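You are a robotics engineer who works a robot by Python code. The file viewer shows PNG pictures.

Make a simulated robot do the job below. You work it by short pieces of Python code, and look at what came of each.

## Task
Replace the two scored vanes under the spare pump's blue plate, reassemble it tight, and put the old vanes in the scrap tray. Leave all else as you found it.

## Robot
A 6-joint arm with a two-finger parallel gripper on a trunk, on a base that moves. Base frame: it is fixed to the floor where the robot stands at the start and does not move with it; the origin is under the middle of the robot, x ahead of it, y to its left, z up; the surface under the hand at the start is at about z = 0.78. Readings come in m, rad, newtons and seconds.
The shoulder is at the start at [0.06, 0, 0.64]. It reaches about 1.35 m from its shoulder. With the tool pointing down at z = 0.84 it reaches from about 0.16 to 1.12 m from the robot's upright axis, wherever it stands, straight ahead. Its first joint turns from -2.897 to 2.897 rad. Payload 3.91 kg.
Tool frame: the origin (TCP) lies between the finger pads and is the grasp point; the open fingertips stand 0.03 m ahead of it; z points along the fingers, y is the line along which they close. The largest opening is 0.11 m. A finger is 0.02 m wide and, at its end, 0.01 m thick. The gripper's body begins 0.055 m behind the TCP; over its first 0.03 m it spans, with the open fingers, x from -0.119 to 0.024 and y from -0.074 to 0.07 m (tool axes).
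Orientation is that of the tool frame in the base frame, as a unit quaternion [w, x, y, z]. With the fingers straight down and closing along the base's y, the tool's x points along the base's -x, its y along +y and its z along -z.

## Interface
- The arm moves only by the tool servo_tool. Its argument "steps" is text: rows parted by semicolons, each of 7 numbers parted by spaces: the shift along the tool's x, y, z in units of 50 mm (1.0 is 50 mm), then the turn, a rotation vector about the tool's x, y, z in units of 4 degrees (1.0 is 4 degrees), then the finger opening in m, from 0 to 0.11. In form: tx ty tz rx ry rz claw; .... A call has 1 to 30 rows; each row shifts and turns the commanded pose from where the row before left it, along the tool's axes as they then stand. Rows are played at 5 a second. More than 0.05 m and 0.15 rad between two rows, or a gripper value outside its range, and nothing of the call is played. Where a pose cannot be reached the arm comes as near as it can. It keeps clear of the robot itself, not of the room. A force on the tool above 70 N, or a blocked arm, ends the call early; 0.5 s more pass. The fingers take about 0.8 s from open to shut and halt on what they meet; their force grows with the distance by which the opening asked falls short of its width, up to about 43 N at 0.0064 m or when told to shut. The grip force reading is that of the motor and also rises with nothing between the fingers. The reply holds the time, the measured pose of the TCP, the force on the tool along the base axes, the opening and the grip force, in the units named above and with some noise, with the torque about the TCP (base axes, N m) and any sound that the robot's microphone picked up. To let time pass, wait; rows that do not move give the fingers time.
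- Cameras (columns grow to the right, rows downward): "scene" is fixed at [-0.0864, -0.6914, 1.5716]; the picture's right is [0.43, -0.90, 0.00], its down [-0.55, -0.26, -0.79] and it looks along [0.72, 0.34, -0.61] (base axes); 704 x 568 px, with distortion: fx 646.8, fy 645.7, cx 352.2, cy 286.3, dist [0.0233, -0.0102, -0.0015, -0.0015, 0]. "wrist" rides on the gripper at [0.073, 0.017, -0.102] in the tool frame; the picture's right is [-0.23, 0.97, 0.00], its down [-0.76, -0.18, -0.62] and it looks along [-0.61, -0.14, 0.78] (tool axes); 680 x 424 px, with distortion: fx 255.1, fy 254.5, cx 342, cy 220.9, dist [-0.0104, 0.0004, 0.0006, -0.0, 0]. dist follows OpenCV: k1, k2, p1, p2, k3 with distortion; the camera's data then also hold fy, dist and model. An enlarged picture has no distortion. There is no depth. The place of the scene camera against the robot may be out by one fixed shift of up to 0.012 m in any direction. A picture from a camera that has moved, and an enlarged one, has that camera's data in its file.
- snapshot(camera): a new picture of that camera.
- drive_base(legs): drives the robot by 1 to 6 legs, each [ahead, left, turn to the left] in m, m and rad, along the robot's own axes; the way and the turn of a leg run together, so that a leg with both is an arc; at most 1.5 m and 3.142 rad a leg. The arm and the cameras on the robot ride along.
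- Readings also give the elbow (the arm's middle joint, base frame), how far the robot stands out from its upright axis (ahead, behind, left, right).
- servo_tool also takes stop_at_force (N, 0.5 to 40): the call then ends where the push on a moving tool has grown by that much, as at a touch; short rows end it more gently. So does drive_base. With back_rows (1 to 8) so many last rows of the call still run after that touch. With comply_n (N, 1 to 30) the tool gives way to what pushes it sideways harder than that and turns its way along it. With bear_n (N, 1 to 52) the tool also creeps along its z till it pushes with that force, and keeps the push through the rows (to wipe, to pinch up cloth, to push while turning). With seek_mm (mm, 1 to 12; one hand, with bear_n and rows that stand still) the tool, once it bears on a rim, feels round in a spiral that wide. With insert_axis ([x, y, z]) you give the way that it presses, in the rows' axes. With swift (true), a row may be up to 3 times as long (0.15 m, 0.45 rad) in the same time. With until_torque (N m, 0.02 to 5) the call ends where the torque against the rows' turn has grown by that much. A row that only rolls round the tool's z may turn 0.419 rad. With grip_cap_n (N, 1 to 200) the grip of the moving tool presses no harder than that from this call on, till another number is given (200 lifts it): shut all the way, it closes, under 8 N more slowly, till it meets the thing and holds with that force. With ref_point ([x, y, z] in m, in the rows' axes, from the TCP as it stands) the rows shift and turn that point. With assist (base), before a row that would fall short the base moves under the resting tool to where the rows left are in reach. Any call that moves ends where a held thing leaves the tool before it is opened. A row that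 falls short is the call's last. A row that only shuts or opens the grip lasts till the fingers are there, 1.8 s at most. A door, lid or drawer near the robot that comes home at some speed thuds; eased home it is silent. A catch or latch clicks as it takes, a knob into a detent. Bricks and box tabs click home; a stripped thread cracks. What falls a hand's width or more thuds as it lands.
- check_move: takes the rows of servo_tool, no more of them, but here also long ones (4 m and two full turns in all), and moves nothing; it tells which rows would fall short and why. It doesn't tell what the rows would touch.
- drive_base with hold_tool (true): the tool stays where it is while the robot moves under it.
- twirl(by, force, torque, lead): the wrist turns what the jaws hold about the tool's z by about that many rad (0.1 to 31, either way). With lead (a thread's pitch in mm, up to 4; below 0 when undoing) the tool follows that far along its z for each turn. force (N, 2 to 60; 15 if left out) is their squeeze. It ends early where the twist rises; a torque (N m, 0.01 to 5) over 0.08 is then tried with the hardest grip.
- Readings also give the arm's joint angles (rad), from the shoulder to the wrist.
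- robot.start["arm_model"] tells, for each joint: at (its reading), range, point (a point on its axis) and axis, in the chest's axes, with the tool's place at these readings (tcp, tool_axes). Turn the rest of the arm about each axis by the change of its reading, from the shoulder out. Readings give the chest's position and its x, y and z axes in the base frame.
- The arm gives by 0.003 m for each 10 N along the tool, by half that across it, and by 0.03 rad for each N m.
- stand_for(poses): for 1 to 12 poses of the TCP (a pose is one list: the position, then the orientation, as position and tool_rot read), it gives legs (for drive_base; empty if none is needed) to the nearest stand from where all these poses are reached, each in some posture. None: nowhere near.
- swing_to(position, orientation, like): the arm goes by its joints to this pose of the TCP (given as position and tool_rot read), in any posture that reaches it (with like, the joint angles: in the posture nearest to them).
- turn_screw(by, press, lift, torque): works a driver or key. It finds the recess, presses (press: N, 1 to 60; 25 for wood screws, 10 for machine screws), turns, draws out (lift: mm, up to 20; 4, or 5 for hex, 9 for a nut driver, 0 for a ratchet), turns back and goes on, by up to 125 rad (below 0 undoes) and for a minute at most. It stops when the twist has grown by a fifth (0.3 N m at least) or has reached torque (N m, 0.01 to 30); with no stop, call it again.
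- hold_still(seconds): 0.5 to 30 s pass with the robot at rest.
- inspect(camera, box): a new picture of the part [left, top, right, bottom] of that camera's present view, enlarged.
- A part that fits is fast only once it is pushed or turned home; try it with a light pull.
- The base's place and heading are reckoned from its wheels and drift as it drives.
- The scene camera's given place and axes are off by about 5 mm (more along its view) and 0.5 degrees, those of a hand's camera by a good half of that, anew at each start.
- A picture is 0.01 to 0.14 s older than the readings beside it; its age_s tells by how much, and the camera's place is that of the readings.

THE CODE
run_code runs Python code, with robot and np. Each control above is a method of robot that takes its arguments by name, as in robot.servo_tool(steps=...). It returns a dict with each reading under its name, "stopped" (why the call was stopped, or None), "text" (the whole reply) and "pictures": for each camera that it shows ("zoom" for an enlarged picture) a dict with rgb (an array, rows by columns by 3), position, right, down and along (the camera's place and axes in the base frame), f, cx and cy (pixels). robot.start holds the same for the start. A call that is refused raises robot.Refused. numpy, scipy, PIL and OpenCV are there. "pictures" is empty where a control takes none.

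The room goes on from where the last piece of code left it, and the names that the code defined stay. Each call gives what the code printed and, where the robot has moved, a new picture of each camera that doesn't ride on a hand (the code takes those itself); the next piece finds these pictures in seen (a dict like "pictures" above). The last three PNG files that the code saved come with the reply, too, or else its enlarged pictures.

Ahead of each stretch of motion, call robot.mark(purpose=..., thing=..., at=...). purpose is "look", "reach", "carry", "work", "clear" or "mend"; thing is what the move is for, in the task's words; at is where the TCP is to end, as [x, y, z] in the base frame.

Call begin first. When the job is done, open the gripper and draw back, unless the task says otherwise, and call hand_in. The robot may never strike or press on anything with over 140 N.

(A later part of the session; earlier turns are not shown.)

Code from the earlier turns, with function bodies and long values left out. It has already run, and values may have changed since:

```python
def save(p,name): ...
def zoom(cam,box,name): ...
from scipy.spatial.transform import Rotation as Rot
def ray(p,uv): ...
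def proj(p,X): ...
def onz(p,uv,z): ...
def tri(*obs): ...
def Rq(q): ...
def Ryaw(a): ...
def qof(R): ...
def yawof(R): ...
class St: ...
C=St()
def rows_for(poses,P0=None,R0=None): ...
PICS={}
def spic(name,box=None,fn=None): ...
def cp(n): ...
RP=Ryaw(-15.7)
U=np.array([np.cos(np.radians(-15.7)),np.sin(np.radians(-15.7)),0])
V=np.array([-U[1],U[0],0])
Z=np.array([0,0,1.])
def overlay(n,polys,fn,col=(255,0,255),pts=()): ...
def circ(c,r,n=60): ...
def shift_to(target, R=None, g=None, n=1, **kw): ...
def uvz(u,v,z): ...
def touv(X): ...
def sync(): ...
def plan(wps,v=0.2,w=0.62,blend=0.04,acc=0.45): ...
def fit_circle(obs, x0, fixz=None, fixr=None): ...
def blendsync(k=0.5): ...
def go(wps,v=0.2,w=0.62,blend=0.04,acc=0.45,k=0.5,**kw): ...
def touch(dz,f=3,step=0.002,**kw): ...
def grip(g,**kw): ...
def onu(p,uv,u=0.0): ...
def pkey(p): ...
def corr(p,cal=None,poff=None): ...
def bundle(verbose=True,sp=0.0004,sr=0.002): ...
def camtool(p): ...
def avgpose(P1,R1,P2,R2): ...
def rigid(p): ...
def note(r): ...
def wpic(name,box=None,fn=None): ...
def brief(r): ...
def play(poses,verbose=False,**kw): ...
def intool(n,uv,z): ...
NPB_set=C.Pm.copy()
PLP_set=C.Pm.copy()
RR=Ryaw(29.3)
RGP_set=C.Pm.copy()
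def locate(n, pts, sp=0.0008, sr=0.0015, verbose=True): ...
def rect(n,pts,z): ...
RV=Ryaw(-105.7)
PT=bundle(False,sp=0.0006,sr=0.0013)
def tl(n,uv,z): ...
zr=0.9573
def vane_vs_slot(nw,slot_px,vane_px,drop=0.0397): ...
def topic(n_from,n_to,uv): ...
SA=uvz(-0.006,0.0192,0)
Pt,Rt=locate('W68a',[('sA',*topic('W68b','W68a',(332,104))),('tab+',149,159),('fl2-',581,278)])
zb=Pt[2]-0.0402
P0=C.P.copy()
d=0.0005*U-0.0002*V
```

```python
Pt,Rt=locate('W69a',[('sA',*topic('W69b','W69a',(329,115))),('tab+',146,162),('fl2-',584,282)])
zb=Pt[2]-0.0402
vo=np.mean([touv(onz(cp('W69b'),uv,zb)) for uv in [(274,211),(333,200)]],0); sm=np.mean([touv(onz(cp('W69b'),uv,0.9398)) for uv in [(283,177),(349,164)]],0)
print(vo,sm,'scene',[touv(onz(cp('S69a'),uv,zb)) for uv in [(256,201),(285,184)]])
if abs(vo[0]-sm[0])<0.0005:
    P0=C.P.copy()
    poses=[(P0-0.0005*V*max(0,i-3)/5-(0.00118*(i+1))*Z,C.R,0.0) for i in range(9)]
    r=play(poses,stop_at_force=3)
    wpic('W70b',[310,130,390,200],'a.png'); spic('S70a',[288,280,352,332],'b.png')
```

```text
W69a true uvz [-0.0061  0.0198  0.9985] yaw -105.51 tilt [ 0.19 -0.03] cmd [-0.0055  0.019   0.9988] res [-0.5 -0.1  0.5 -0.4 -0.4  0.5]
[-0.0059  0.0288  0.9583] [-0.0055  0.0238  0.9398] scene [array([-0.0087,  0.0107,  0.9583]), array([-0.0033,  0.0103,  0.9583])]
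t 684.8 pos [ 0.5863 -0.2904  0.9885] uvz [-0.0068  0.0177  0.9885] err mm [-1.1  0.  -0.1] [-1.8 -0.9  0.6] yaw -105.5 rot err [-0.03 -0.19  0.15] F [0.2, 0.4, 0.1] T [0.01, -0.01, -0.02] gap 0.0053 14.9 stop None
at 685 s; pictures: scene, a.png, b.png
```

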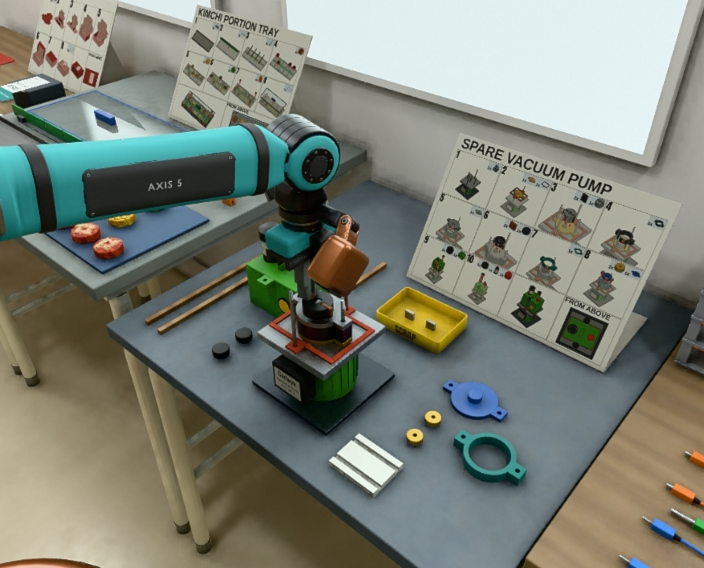

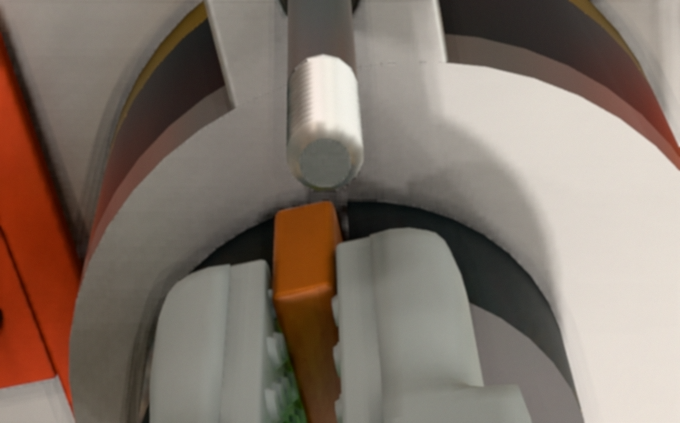

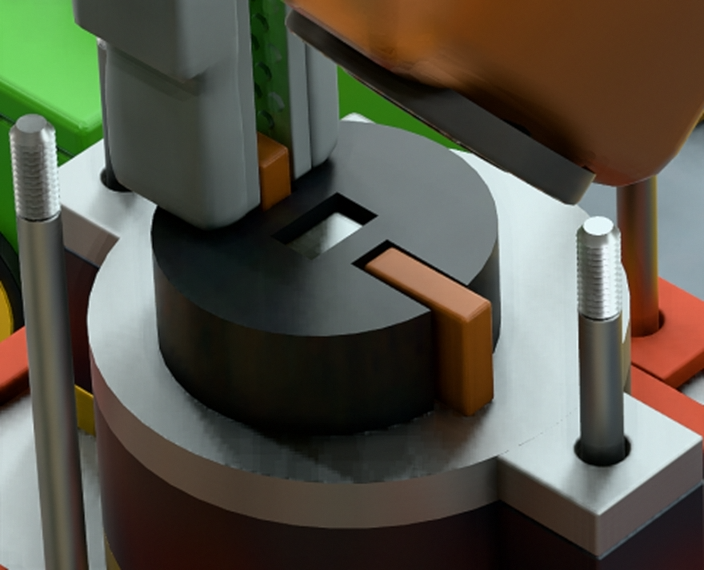

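```python
robot.mark(purpose='clear',thing='second new vane',at=list(SA+1.04*Z))
r=grip(0.02); wpic('W71b',[305,130,395,215],'a.png'); spic('S71a',[288,280,352,332],'b.png')
```

```text
t 685.3 pos [ 0.5877 -0.2895  0.9878] uvz [-0.0056  0.0188  0.9878] err mm [-0.3  1.5 -0.7] [ 0.2 -0.8 -0. ] yaw -105.4 rot err [ 0.04 -0.22  0.3 ] F [-0.4, 0.6, -0.3] T [0.0, -0.01, -0.01] gap 0.0204 0.1 stop None
['mean force: [-0.15, 0.25, 0.19]']
at 685 s; pictures: scene, a.png, b.png
```

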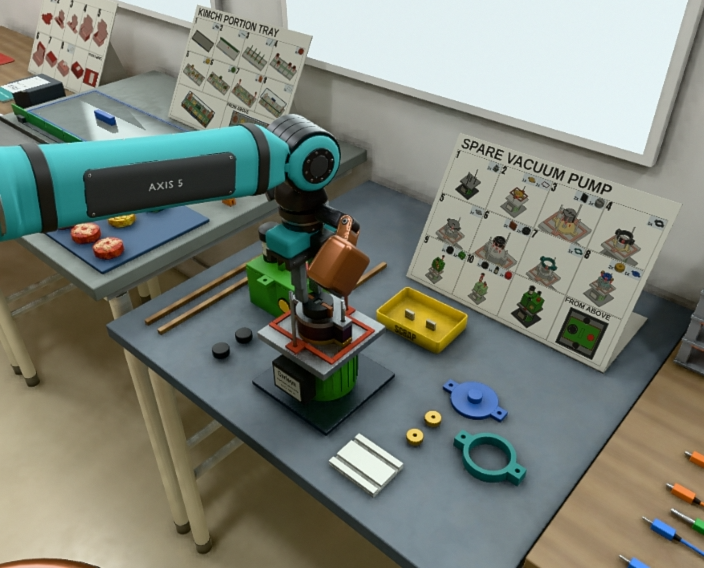

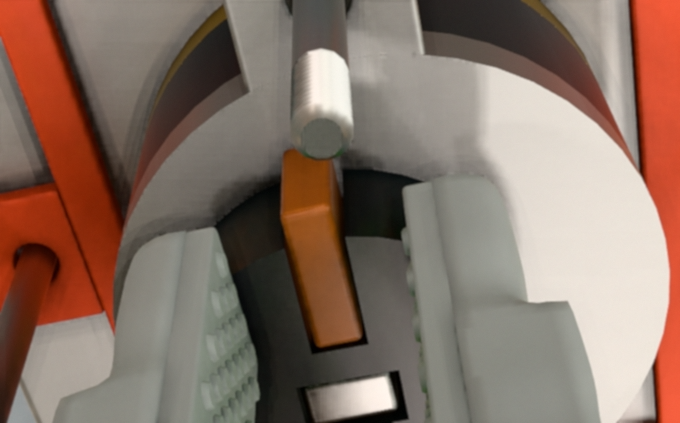

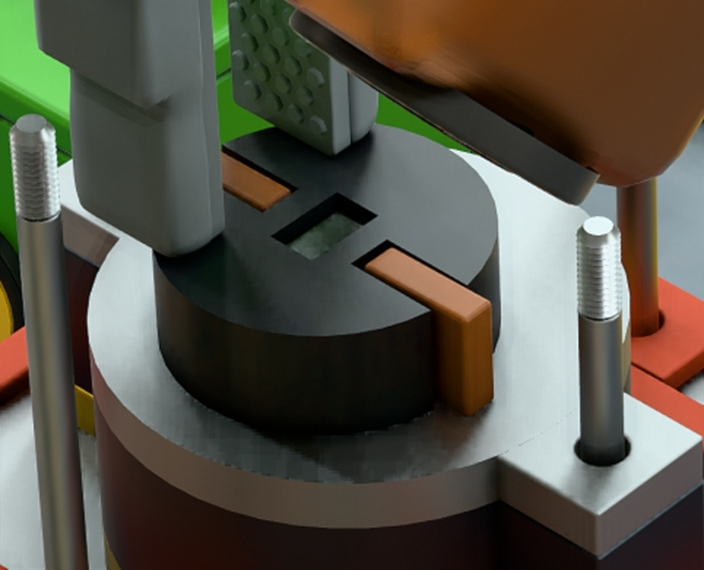

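```python
RG_T=RGP_set*[1,1,0]
robot.mark(purpose='reach',thing='teal ring',at=list(RG_T+0.8145*Z))
r=go([(C.P*[1,1,0]+1.05*Z,RV,0.02),(uvz(0.01,-0.12,1.055),Ryaw(-55),0.05),(RG_T+0.97*Z,Ryaw(10),0.088),(RG_T+0.87*Z,RR,0.088),(RG_T+0.8148*Z,RR,0.088,0.1)],blend=0.03,w=0.7,k=0.2)
wpic('W72a',[190,70,500,270],'a.png'); save(PICS['W40a'],'b.png')
```

```text
t 690.6 pos [ 0.5477 -0.6029  0.8156] uvz [ 0.0407 -0.2936  0.8156] err mm [-0.1  1.   0.4] [0.7 0.7 1.2] yaw 29.5 rot err [ 0.04 -0.05  0.17] F [0.0, 0.8, 0.8] T [0.01, -0.02, 0.03] gap 0.088 0.1 stop None
at 691 s; pictures: scene, a.png, b.png
```

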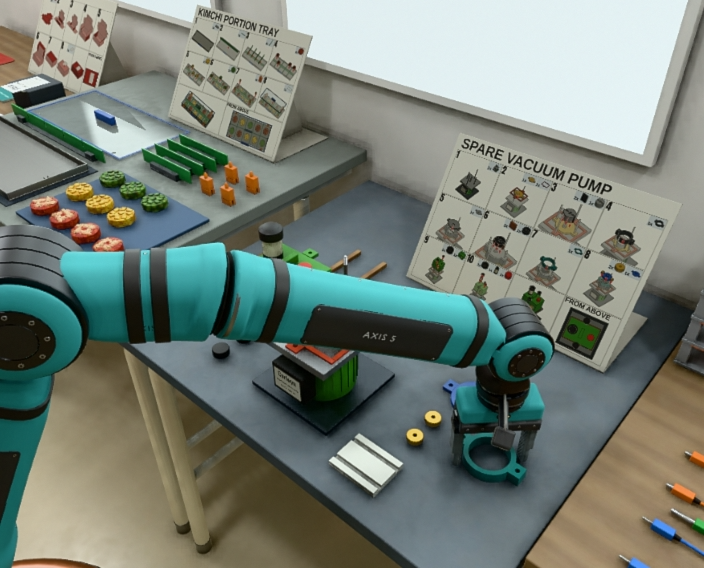

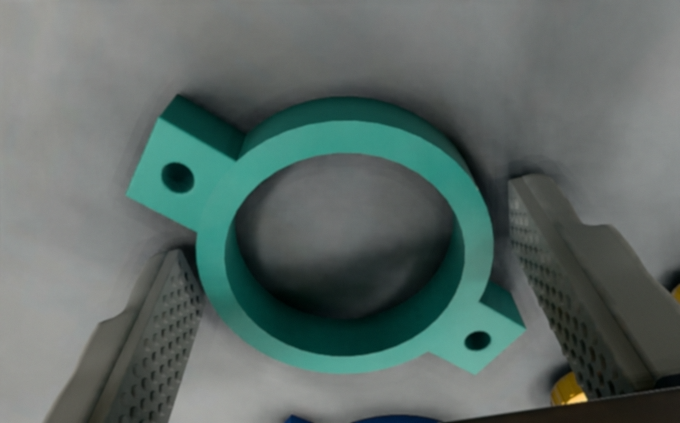

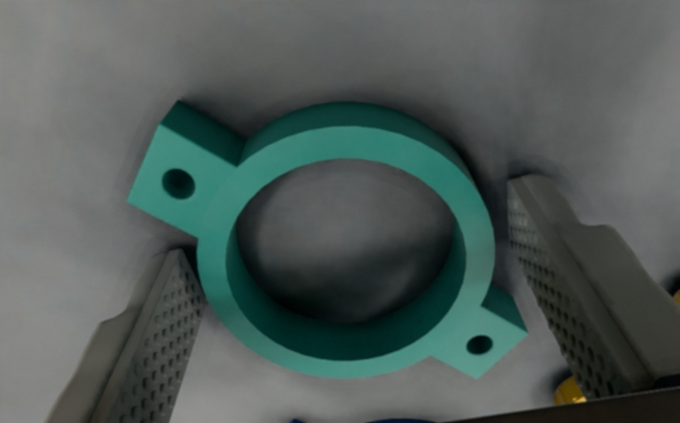

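```python
r=play([(C.P+C.R@[0.0004,0,0.0004],C.R,0.082),(C.P+C.R@[0.0005,0,0.0005],C.R,0.0)],grip_cap_n=25)
wpic('W73a',[190,70,500,270],'c.png')
robot.mark(purpose='carry',thing='teal ring onto its studs',at=list(uvz(0,0,0.9745)))
r=go([(C.P*[1,1,0]+0.94*Z,RR,0.0),(uvz(0,-0.16,1.04),RR,0.0),(uvz(0,0,1.04),RR,0.0),(uvz(0,0,1.018),RR,0.0,0.05)],v=0.18,acc=0.35,blend=0.02,k=0)
wpic('W74a',[190,70,500,270],'a.png'); spic('S74a',[275,255,375,345],'b.png')
```

```text
t 691.5 pos [ 0.5477 -0.6031  0.8153] uvz [ 0.0407 -0.2938  0.8153] err mm [0.3 1.  0.7] [1.1 0.7 1.4] yaw 29.5 rot err [-0.02  0.02  0.16] F [-1.8, 1.2, 0.2] T [-0.07, -0.02, -0.01] gap 0.0756 22.9 stop None
t 695.3 pos [ 0.5881 -0.3079  1.0178] uvz [-0.0003  0.0013  1.0178] err mm [-0.3  0.6 -0.7] [0.5 2.  0.2] yaw 29.5 rot err [ 0.11 -0.02  0.16] F [0.0, 0.3, -3.5] T [0.01, 0.0, 0.02] gap 0.0756 23.2 stop None
at 695 s; pictures: scene, c.png, a.png, b.png
```

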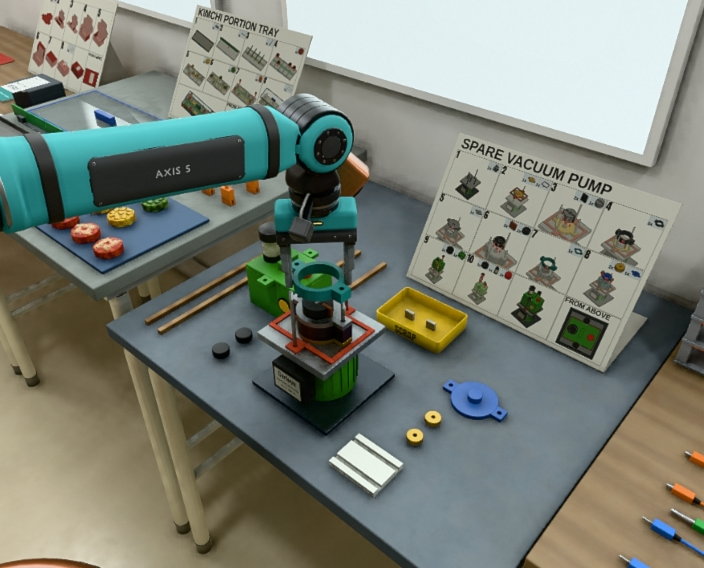

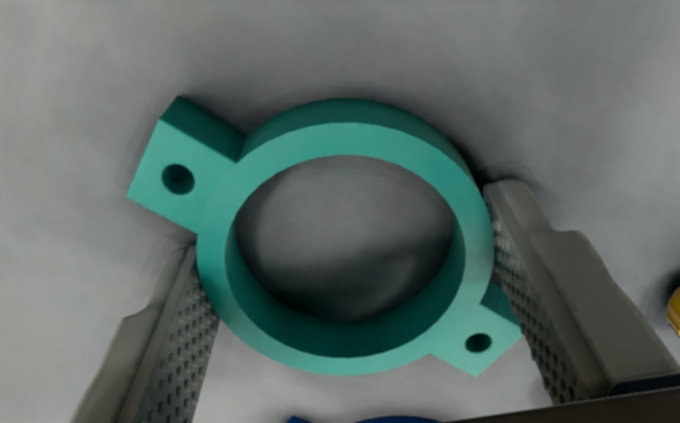

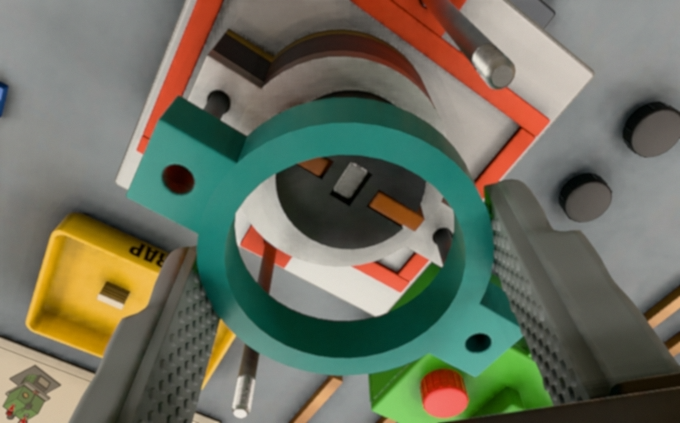

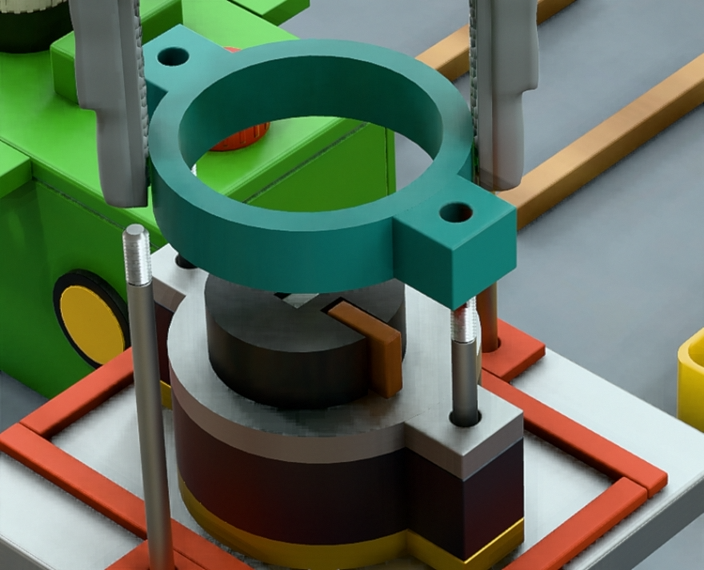

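```python
Pt,Rt=locate('W74a',[('stud1',502,75),('stud2',240,413),('fl+',592,75),('fl2-',115,182)])
hB=tri((cp('W74a'),(178,179)),(cp('S74a'),(456,212))); hA=tri((cp('W74a'),(478,343)),(cp('S74a'),(173,57)))
print(touv(hA[0]),hA[1],touv(hB[0]),hB[1]); print(touv(PT['sA']),touv(PT['sB']))
print('vane A outer',[touv(onz(cp('W74a'),uv,0.957)) for uv in [(424,216),(415,231)]])
```

```text
W74a true uvz [-0.0008  0.0008  1.0182] yaw 29.50 tilt [-0.06  0.1 ] cmd [0.    0.    1.018] res [-0.3  0.6 -0.3 -0.4  1.2 -1.3 -0.5  0.5]
[-0.0005  0.0466  1.0011] [0.0, 0.0] [-0.0015 -0.0455  1.0008] [0.0001, 0.0001]
[-0.0002  0.0458  0.9786] [-0.0002 -0.0458  0.9781]
vane A outer [array([-0.0091,  0.0275,  0.957 ]), array([-0.003 ,  0.0284,  0.957 ])]
at 695 s; pictures: none, as the robot has not moved
```

```python
P0=C.P.copy(); d=0.0006*U-0.0003*V; R1=Rot.from_euler('z',0.45,degrees=True).as_matrix()@C.R
zs=np.r_[0.0015,0.003,np.arange(0.005,0.0471,0.002)]
poses=[(P0+d*min(1,(i+1)/2)-z*Z,R1,0.0) for i,z in enumerate(zs)]
r=play(poses,stop_at_force=5)
wpic('W75a',[190,70,500,270],'a.png'); spic('S75a',[288,280,352,332],'b.png'); save(PICS['S35a'],'c.png')
```

```text
t 700.8 pos [ 0.5891 -0.3092  0.9752] uvz [0.001  0.0003 0.9752] err mm [0.9 0.5 3.1] [0.2 0.4 5.3] yaw 30.0 rot err [-0.13 -0.08  0.2 ] F [-0.6, 0.2, -0.2] T [-0.02, 0.0, 0.0] gap 0.0756 23.7 stop stopped in row 24: the force on the tool changed by as much as was asked; the commanded pose now lies on the row's line, as far along as the tool got
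at 701 s; pictures: scene, a.png, b.png, c.png
```

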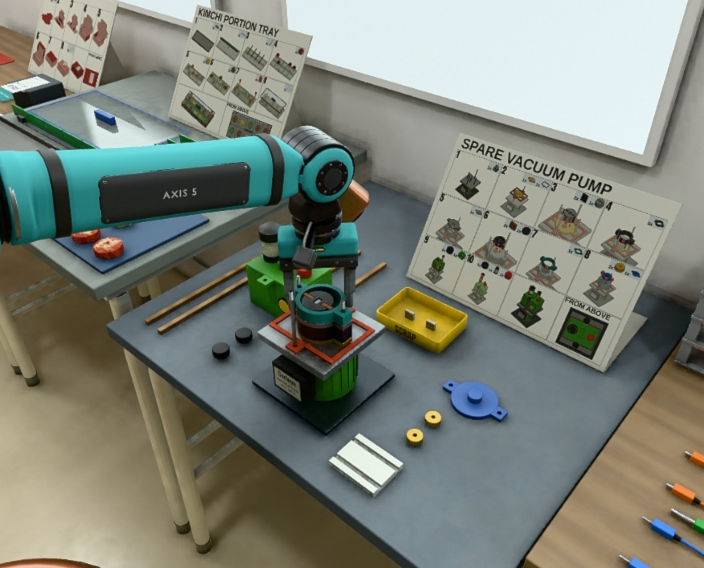

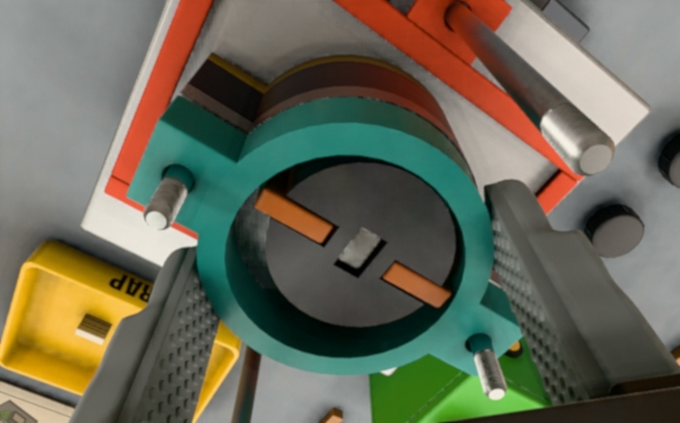

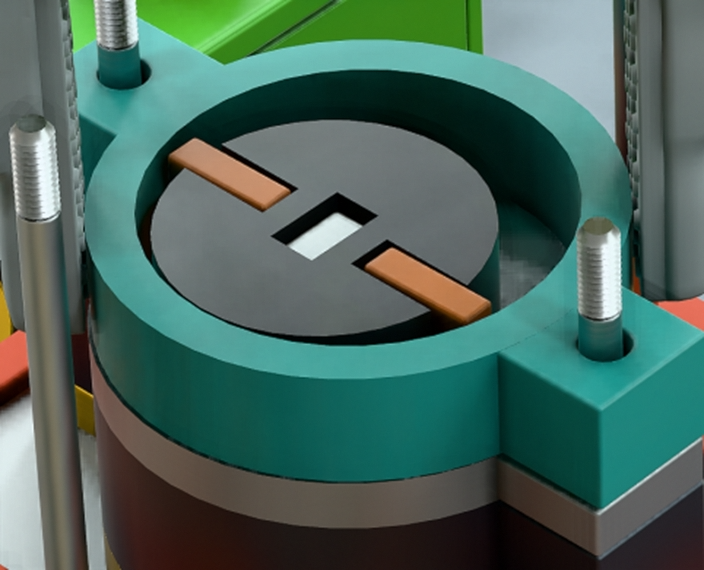

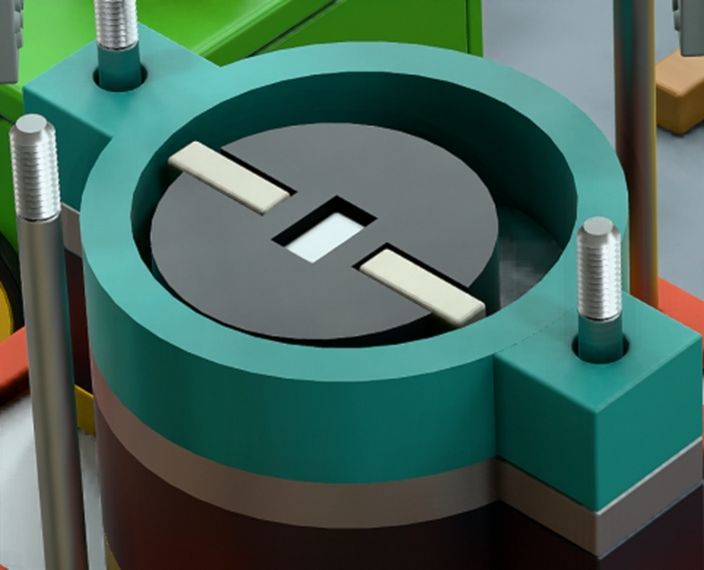

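```python
r=play([(C.P-0.0005*U+0.0001*V,C.R,0.0)])
robot.mark(purpose='clear',thing='teal ring',at=list(uvz(0,0,1.04)))
r=grip(0.086); spic('S76a',[288,280,352,332],'c.png')
PL_T=PLP_set*[1,1,0]
robot.mark(purpose='reach',thing='blue plate',at=list(PL_T+0.82*Z))
r=go([(uvz(0,0,1.055),RR,0.086),(uvz(0.06,-0.14,1.05),Ryaw(5),0.06),(PL_T+0.93*Z,RP,0.036),(PL_T+0.86*Z,RP,0.036),(PL_T+0.8202*Z,RP,0.036,0.1)],blend=0.03,k=0.3)
wpic('W77a',[230,110,470,260],'a.png'); save(PICS['W34a'],'b.png')
```

```text
t 701.1 pos [ 0.589  -0.3092  0.9752] uvz [0.0009 0.0003 0.9752] err mm [ 0.7 -0.2 -1.1] [ 0.1 -0.2  1.1] yaw 30.0 rot err [-0.14 -0.09  0.21] F [1.0, -0.4, -1.8] T [-0.07, -0.03, 0.02] gap 0.0756 23.2 stop None
t 701.7 pos [ 0.5888 -0.3089  0.9748] uvz [0.0007 0.0005 0.9748] err mm [ 0.5  0.1 -1.5] [-0.2  0.1  0.8] yaw 30.0 rot err [-0.11 -0.06  0.21] F [0.4, -0.1, 0.4] T [0.02, 0.01, 0.01] gap 0.086 0.3 stop None
['mean force: [-0.03, 0.01, -0.63]']
t 705.3 pos [ 0.6516 -0.5503  0.8201] uvz [ 0.1265 -0.2149  0.8201] err mm [-0.5  0.4 -0.5] [ 0.3 -0.1  0.2] yaw -15.9 rot err [-0.03  0.07 -0.16] F [-0.6, -0.3, -0.8] T [0.02, -0.03, 0.0] gap 0.0364 0.1 stop None
at 705 s; pictures: scene, c.png, a.png, b.png
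```

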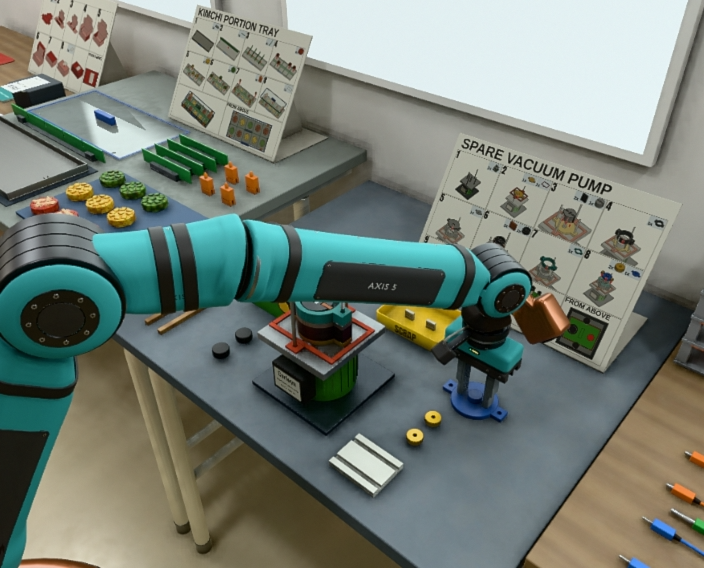

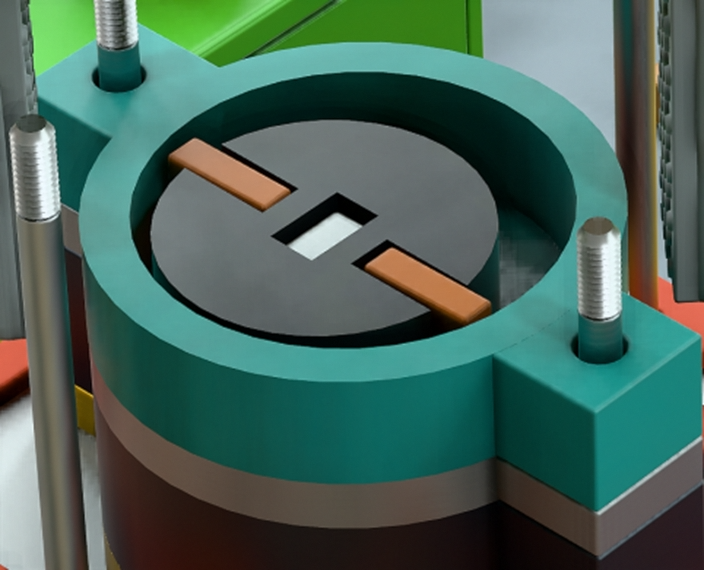

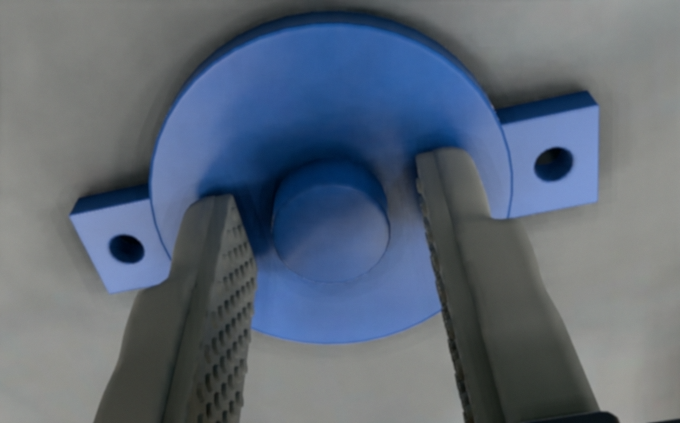

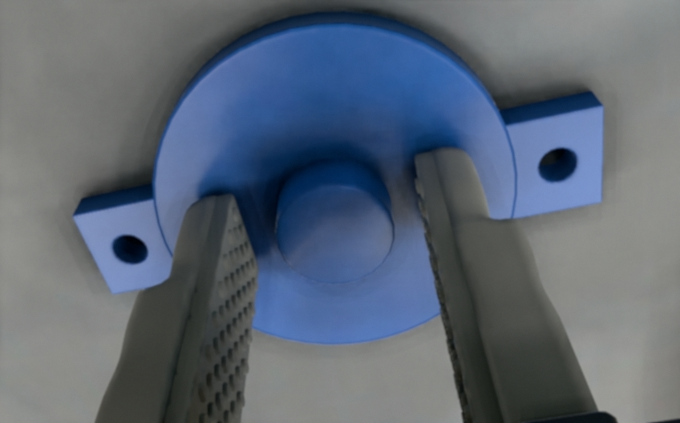

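```python
r=grip(0.0,grip_cap_n=30)
robot.mark(purpose='carry',thing='blue plate onto its studs',at=list(uvz(0,0,0.9975)))
r=go([(C.P*[1,1,0]+0.96*Z,RP,0.0),(uvz(0.0,-0.13,1.052),RP,0.0),(uvz(0,0,1.048),RP,0.0),(uvz(0,0,1.0235),RP,0.0,0.05)],v=0.18,acc=0.35,blend=0.022,k=0)
wpic('W78a',[230,60,470,260],'a.png'); spic('S78a',[275,245,375,335],'b.png')
```

```text
t 706.8 pos [ 0.6513 -0.5494  0.8204] uvz [ 0.1259 -0.2142  0.8204] err mm [-0.2  1.4 -0.4] [-0.6  0.6  0.7] yaw -15.7 rot err [-0.32 -0.04 -0.01] F [0.3, -0.4, -0.3] T [0.06, -0.03, 0.02] gap 0.0229 25.8 stop None
['mean force: [0.05, -0.15, 0.04]']
t 710.6 pos [ 0.5872 -0.3077  1.0237] uvz [-0.0012  0.0012  1.0237] err mm [-0.5  2.3  0.1] [-1.1  0.7  0.3] yaw -15.7 rot err [ 0.08  0.22 -0.02] F [-0.1, -0.2, -0.2] T [-0.01, 0.01, 0.03] gap 0.0229 25.3 stop None
at 711 s; pictures: scene, a.png, b.png
```

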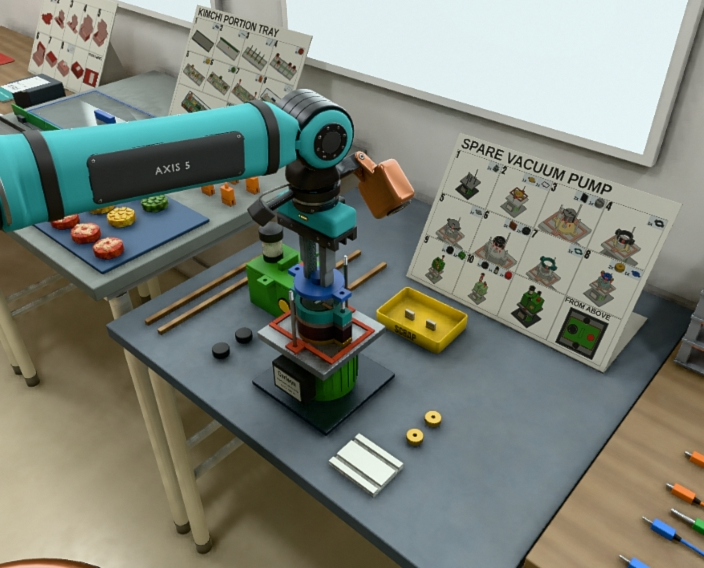

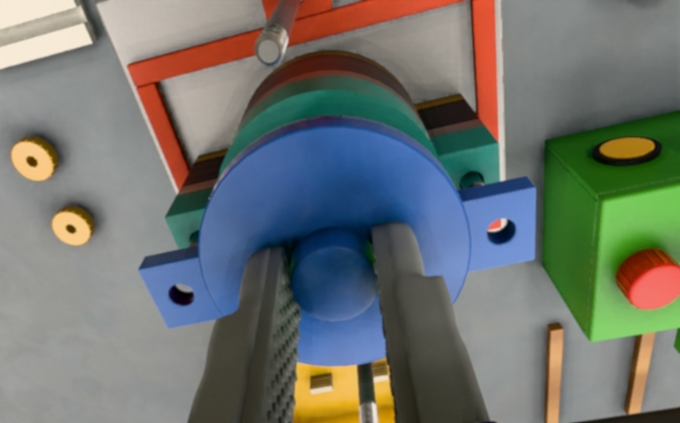

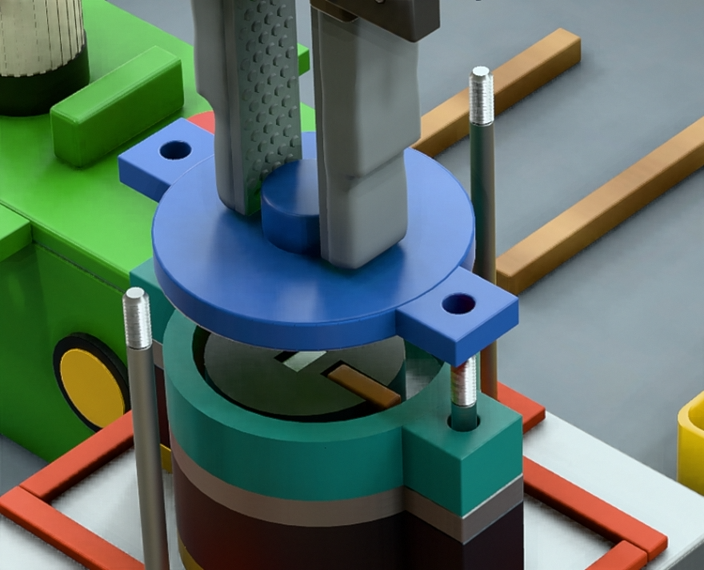

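```python
Pt,Rt=locate('W78a',[('stud1',268,52),('ringA_no',498,143),('ringB_top',165,217)])
hB=tri((cp('W78a'),(181,295)),(cp('S78a'),(459,304))); hA=tri((cp('W78a'),(501,231)),(cp('S78a'),(175,150)))
a,b=touv(hA[0]),touv(hB[0]); print(a,hA[1],b,hB[1])
m=(a+b)/2-np.array([-0.0002,0,0]); tw=np.degrees((a[0]-b[0])/0.092); print(m,tw)
```

```text
W78a true uvz [-0.0007  0.0011  1.024 ] yaw -15.71 tilt [-0.21  0.  ] cmd [0.     0.     1.0235] res [ 0.1 -0.5 -0.4  0.3  0.2  0.9]
[-0.0002  0.047   0.992 ] [0.0001, 0.0001] [-0.0003 -0.0451  0.9917] [0.0, 0.0]
[-0.0001  0.0009  0.9918] 0.014433497644574599
at 711 s; pictures: none, as the robot has not moved
```

```python
P0=C.P.copy(); d=-0.0004*V
zs=np.r_[0.0015,0.003,np.arange(0.005,0.0311,0.002)]
r=play([(P0+d*min(1,(i+1)/2)-z*Z,C.R,0.0) for i,z in enumerate(zs)],stop_at_force=5)
wpic('W79a',[230,110,470,260],'a.png'); spic('S79a',[275,245,375,335],'b.png'); save(PICS['S30a'],'c.png')
```

```text
t 714.2 pos [ 0.5878 -0.3095  0.9975] uvz [-0.0001 -0.0003  0.9975] err mm [-0.1  0.8  5.3] [-0.  -0.6  4.6] yaw -15.7 rot err [0.05 0.15 0.01] F [0.5, 0.6, -1.3] T [-0.01, 0.03, 0.01] gap 0.0229 25.8 stop stopped in row 16: the force on the tool changed by as much as was asked; the commanded pose now lies on the row's line, as far along as the tool got
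at 714 s; pictures: scene, a.png, b.png, c.png
```

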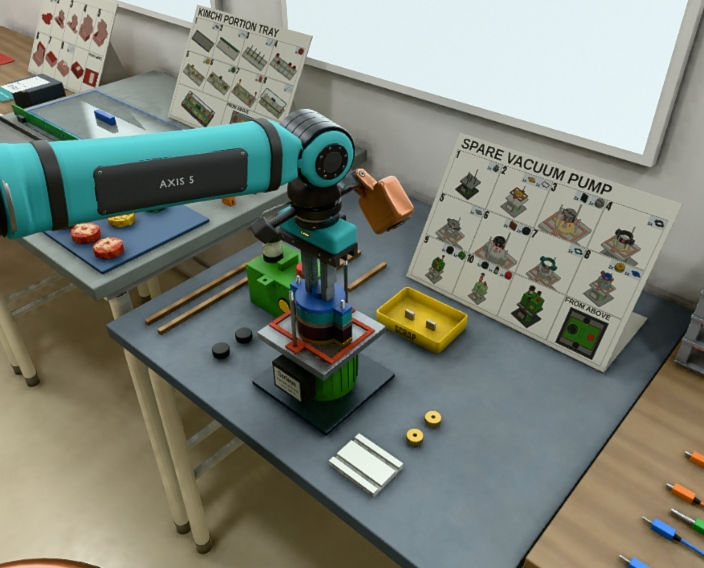

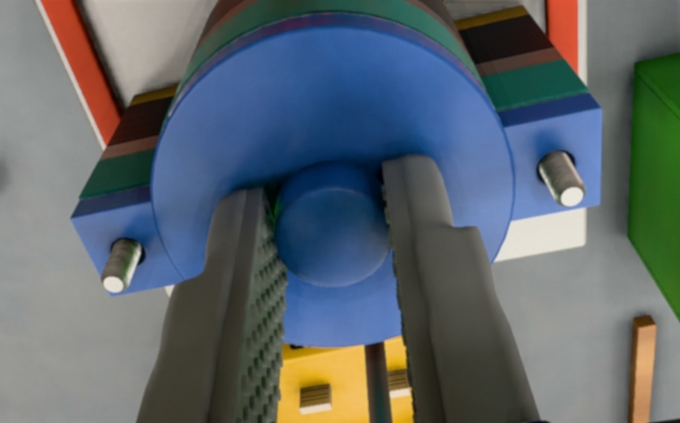

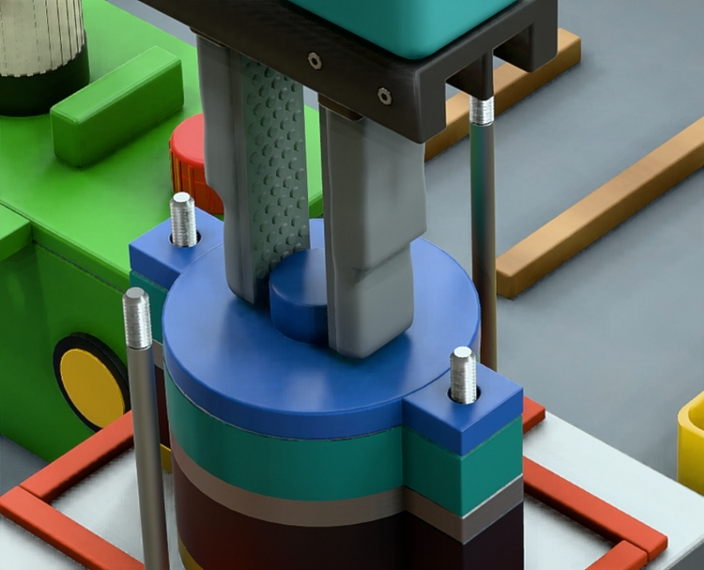

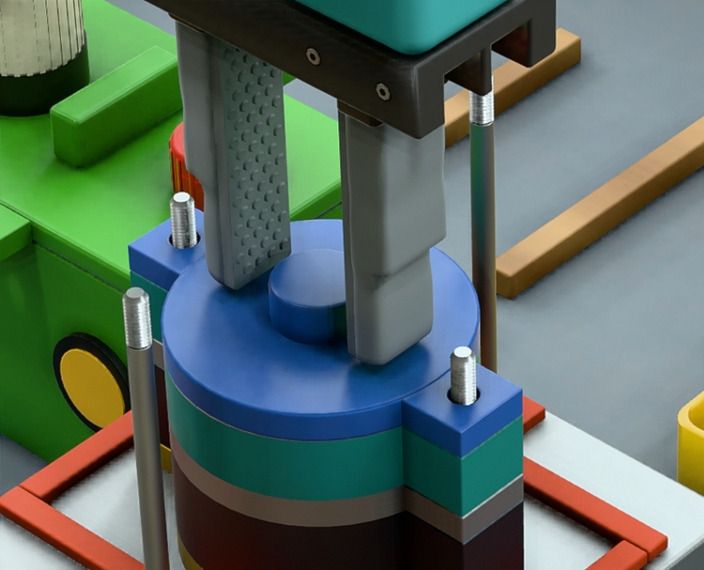

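```python
robot.mark(purpose='clear',thing='blue plate',at=list(uvz(0,0,1.04)))
r=grip(0.036); spic('S80a',[275,245,375,335],'c.png')
NB_T=NPB_set*[1,1,0]
robot.mark(purpose='reach',thing='right brass nut',at=list(NB_T+0.817*Z))
r=go([(uvz(0,0,1.04),RP,0.036),(uvz(0.02,-0.14,1.035),RP,0.036),(NB_T+0.97*Z,RP,0.036),(NB_T+0.86*Z,RP,0.036),(NB_T+0.8165*Z,RP,0.036,0.1)],blend=0.03,k=0.2)
wpic('W81a',[260,110,430,250],'a.png'); save(PICS['W29a'],'b.png')
```

```text
t 714.8 pos [ 0.5878 -0.3092  0.9974] uvz [-0.0002 -0.0001  0.9974] err mm [-0.5  0.3 -0.1] [ 0.2  0.4 -0.1] yaw -15.7 rot err [ 0.07  0.23 -0.03] F [0.1, 0.5, -0.8] T [-0.01, -0.03, -0.02] gap 0.0359 0.1 stop None
['mean force: [-0.11, -0.23, -0.48]']
t 718.1 pos [ 0.5802 -0.5049  0.8167] uvz [ 0.0455 -0.1905  0.8167] err mm [ 0.5 -1.2 -0.3] [-0.5  0.5  0.8] yaw -15.8 rot err [-0.22  0.04 -0.06] F [0.0, -0.2, 0.0] T [-0.04, 0.03, 0.02] gap 0.0359 0.2 stop None
at 718 s; pictures: scene, c.png, a.png, b.png
```

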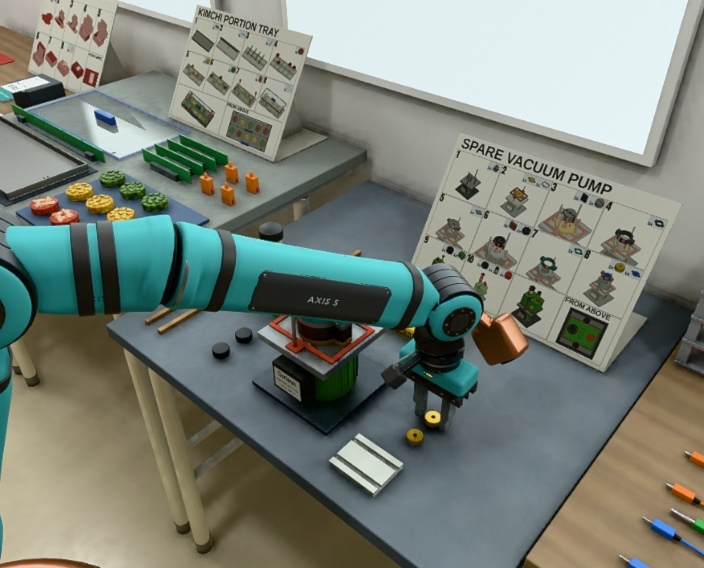

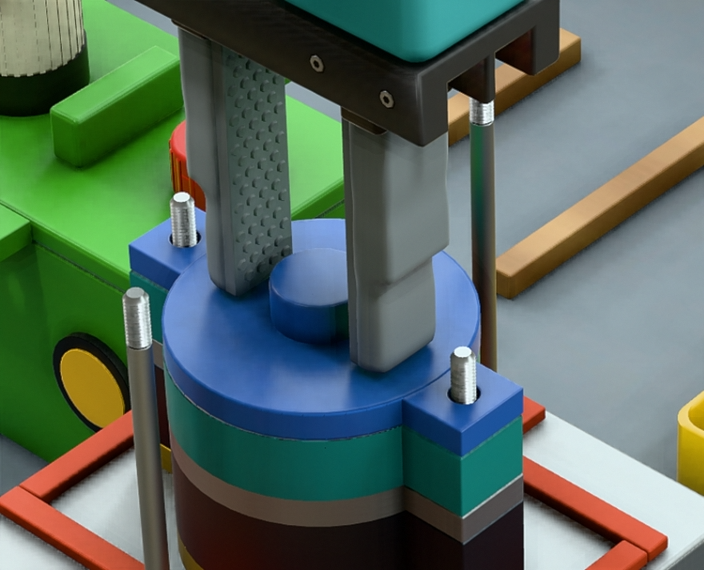

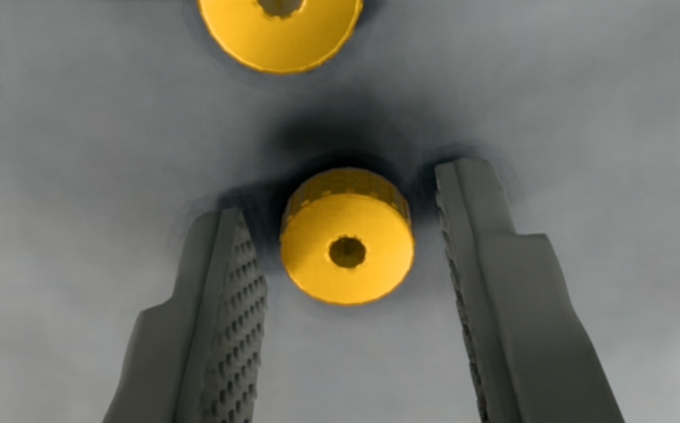

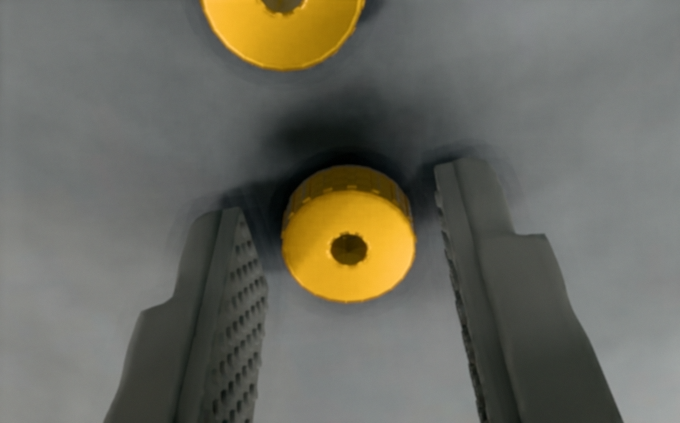

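```python
r=grip(0.0,grip_cap_n=20); wpic('W82a',[260,110,430,250])
NB=uvz(-0.0001,-0.0462,0)
robot.mark(purpose='carry',thing='right brass nut onto its stud',at=list(NB+1.006*Z))
r=go([(C.P*[1,1,0]+0.98*Z,RP,0.0),(uvz(0.01,-0.11,1.04),RP,0.0),(NB+1.04*Z,RP,0.0),(NB+1.019*Z,RP,0.0,0.05)],v=0.18,acc=0.35,blend=0.02,k=0)
wpic('W83a',[260,60,500,250],'a.png'); spic('S83a',[305,265,375,325],'b.png')
```

```text
t 719.5 pos [ 0.5807 -0.505   0.8173] uvz [ 0.0459 -0.1905  0.8173] err mm [ 0.7 -1.1  0.1] [0.3 0.  1.5] yaw -15.9 rot err [-0.08  0.15 -0.18] F [-0.5, -0.9, 0.9] T [0.02, -0.02, 0.03] gap 0.0235 20.9 stop None
['mean force: [-0.04, -0.11, 0.36]']
t 722.8 pos [ 0.575  -0.3539  1.0197] uvz [-0.0004 -0.0465  1.0197] err mm [-0.1 -0.5  0.4] [-0.7 -0.   0.9] yaw -15.8 rot err [-0.07  0.1  -0.13] F [0.5, -0.2, 0.4] T [0.01, -0.01, 0.01] gap 0.0235 21.2 stop None
at 723 s; pictures: scene, a.png, b.png
```

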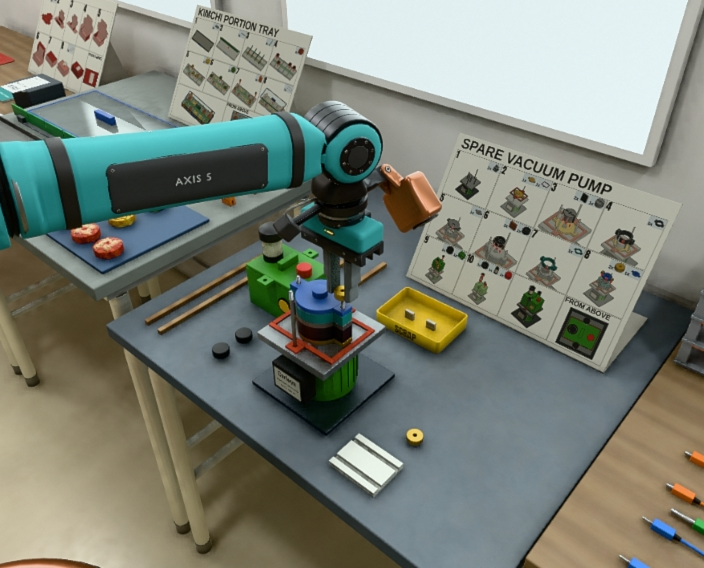

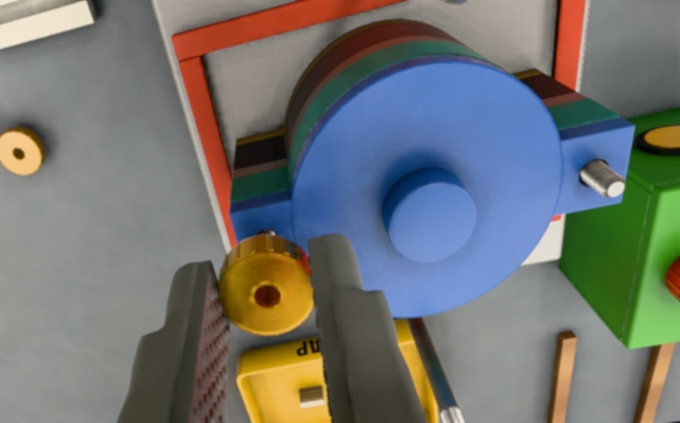

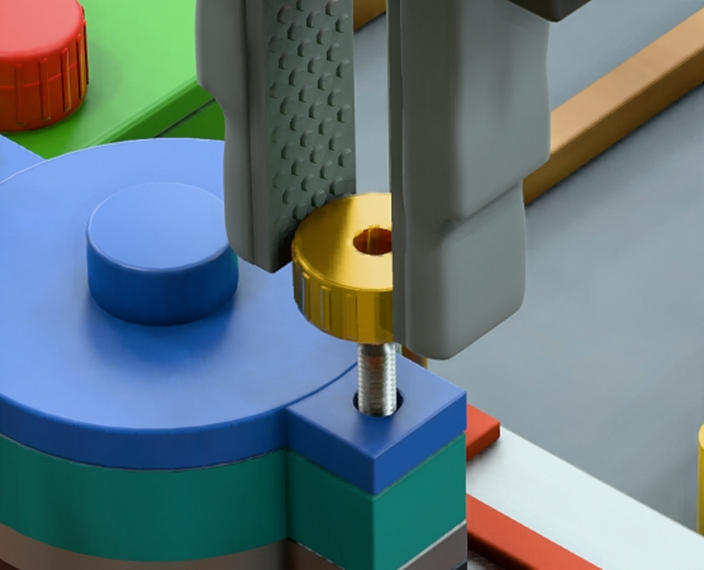

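```python
Pt,Rt=locate('W83a',[('sA',616,188),('ringA_no',619,118),('ringB_top',229,204)])
X,e=tri((cp('W83a'),(267,296)),(cp('S83a'),(375,241))); print(touv(X),e,Rt.T@(X-Pt),touv(PT['sB']))
```

```text
W83a true uvz [-0.0005 -0.0456  1.0194] yaw -15.84 tilt [-0.09 -0.08] cmd [-0.0001 -0.0462  1.019 ] res [-0.3  1.7 -0.1 -1.6  1.  -0.4]
[-0.0002 -0.0458  0.9966] [0.0003, 0.0003] [-0.0004 -0.0001  0.0228] [-0.0002 -0.0458  0.9781]
at 723 s; pictures: none, as the robot has not moved
```

```python
r=touch(0.017,f=3,step=0.0014)
wpic('W84a',[260,110,430,250],'a.png'); spic('S84a',[305,265,375,325],'b.png')
```

```text
t 725.6 pos [ 0.5756 -0.3536  1.0069] uvz [ 0.0001 -0.046   1.0069] err mm [-0.4  0.7  3.8] [ 0.9 -0.6  5.9] yaw -15.9 rot err [-0.04  0.17 -0.16] F [-3.6, 0.3, -1.4] T [0.03, 0.01, -0.02] gap 0.0235 21.2 stop stopped in row 12: the force on the tool changed by as much as was asked; the commanded pose now lies on the row's line, as far along as the tool got
at 726 s; pictures: scene, a.png, b.png
```

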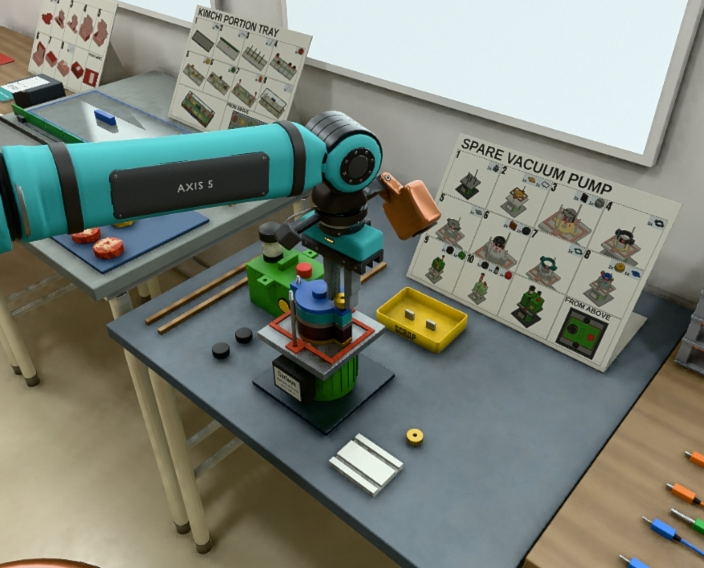

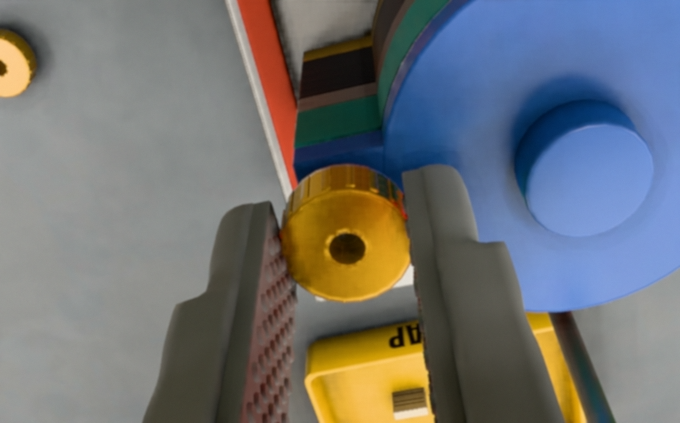

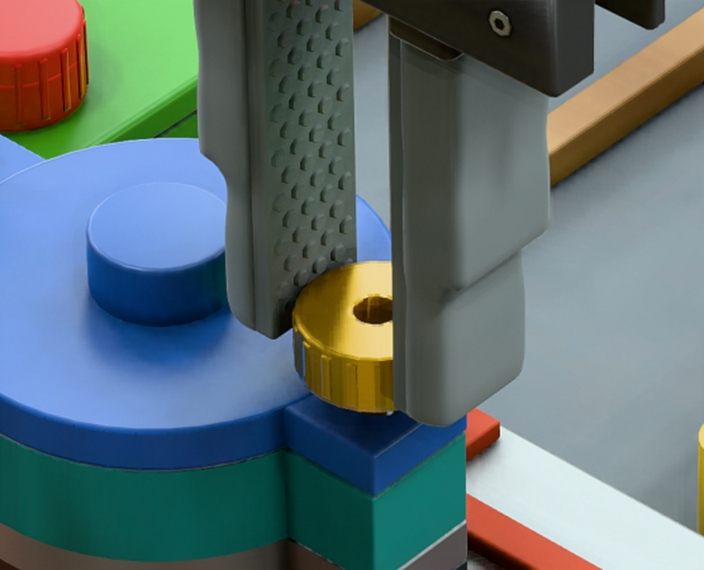

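```python
def tw(**kw):
    r=robot.twirl(**kw); note(r); sync(); C.g=r['finger_gap']
    print([l for l in r['text'].split('\n') if not l.startswith(('elbow','robot','stands','chest'))],'uvz',touv(C.Pm),'yaw %.1f'%yawof(C.Rm)); return r
robot.mark(purpose='work',thing='right brass nut',at=list(NB+1.002*Z))
r=tw(by=31,force=15,torque=0.5,lead=1.0)
wpic('W85a',[260,110,430,250],'a.png'); spic('S85a',[305,265,375,325],'b.png')
```

```text
['time: 784.8', 'position: [0.5753, -0.3523, 1.0056]', 'tool_rot: [0.002, 0.998, -0.059, -0.004]', 'force: [-0.2, 0.7, -0.6]', 'mean force: [0.17, -0.08, -0.18]', 'torque: [0.02, -0.02, -0.04]', 'finger_gap: 0.0376', 'finger_force: 0.0', 'joint angles: [0.599, 0.045, 0.0, 1.641, -0.009, 1.459, 2.66]', 'fingers rolled: 18.675', 'strokes: 7'] uvz [-0.0006 -0.0456  1.0059] yaw 173.2
at 785 s; pictures: scene, a.png, b.png
```

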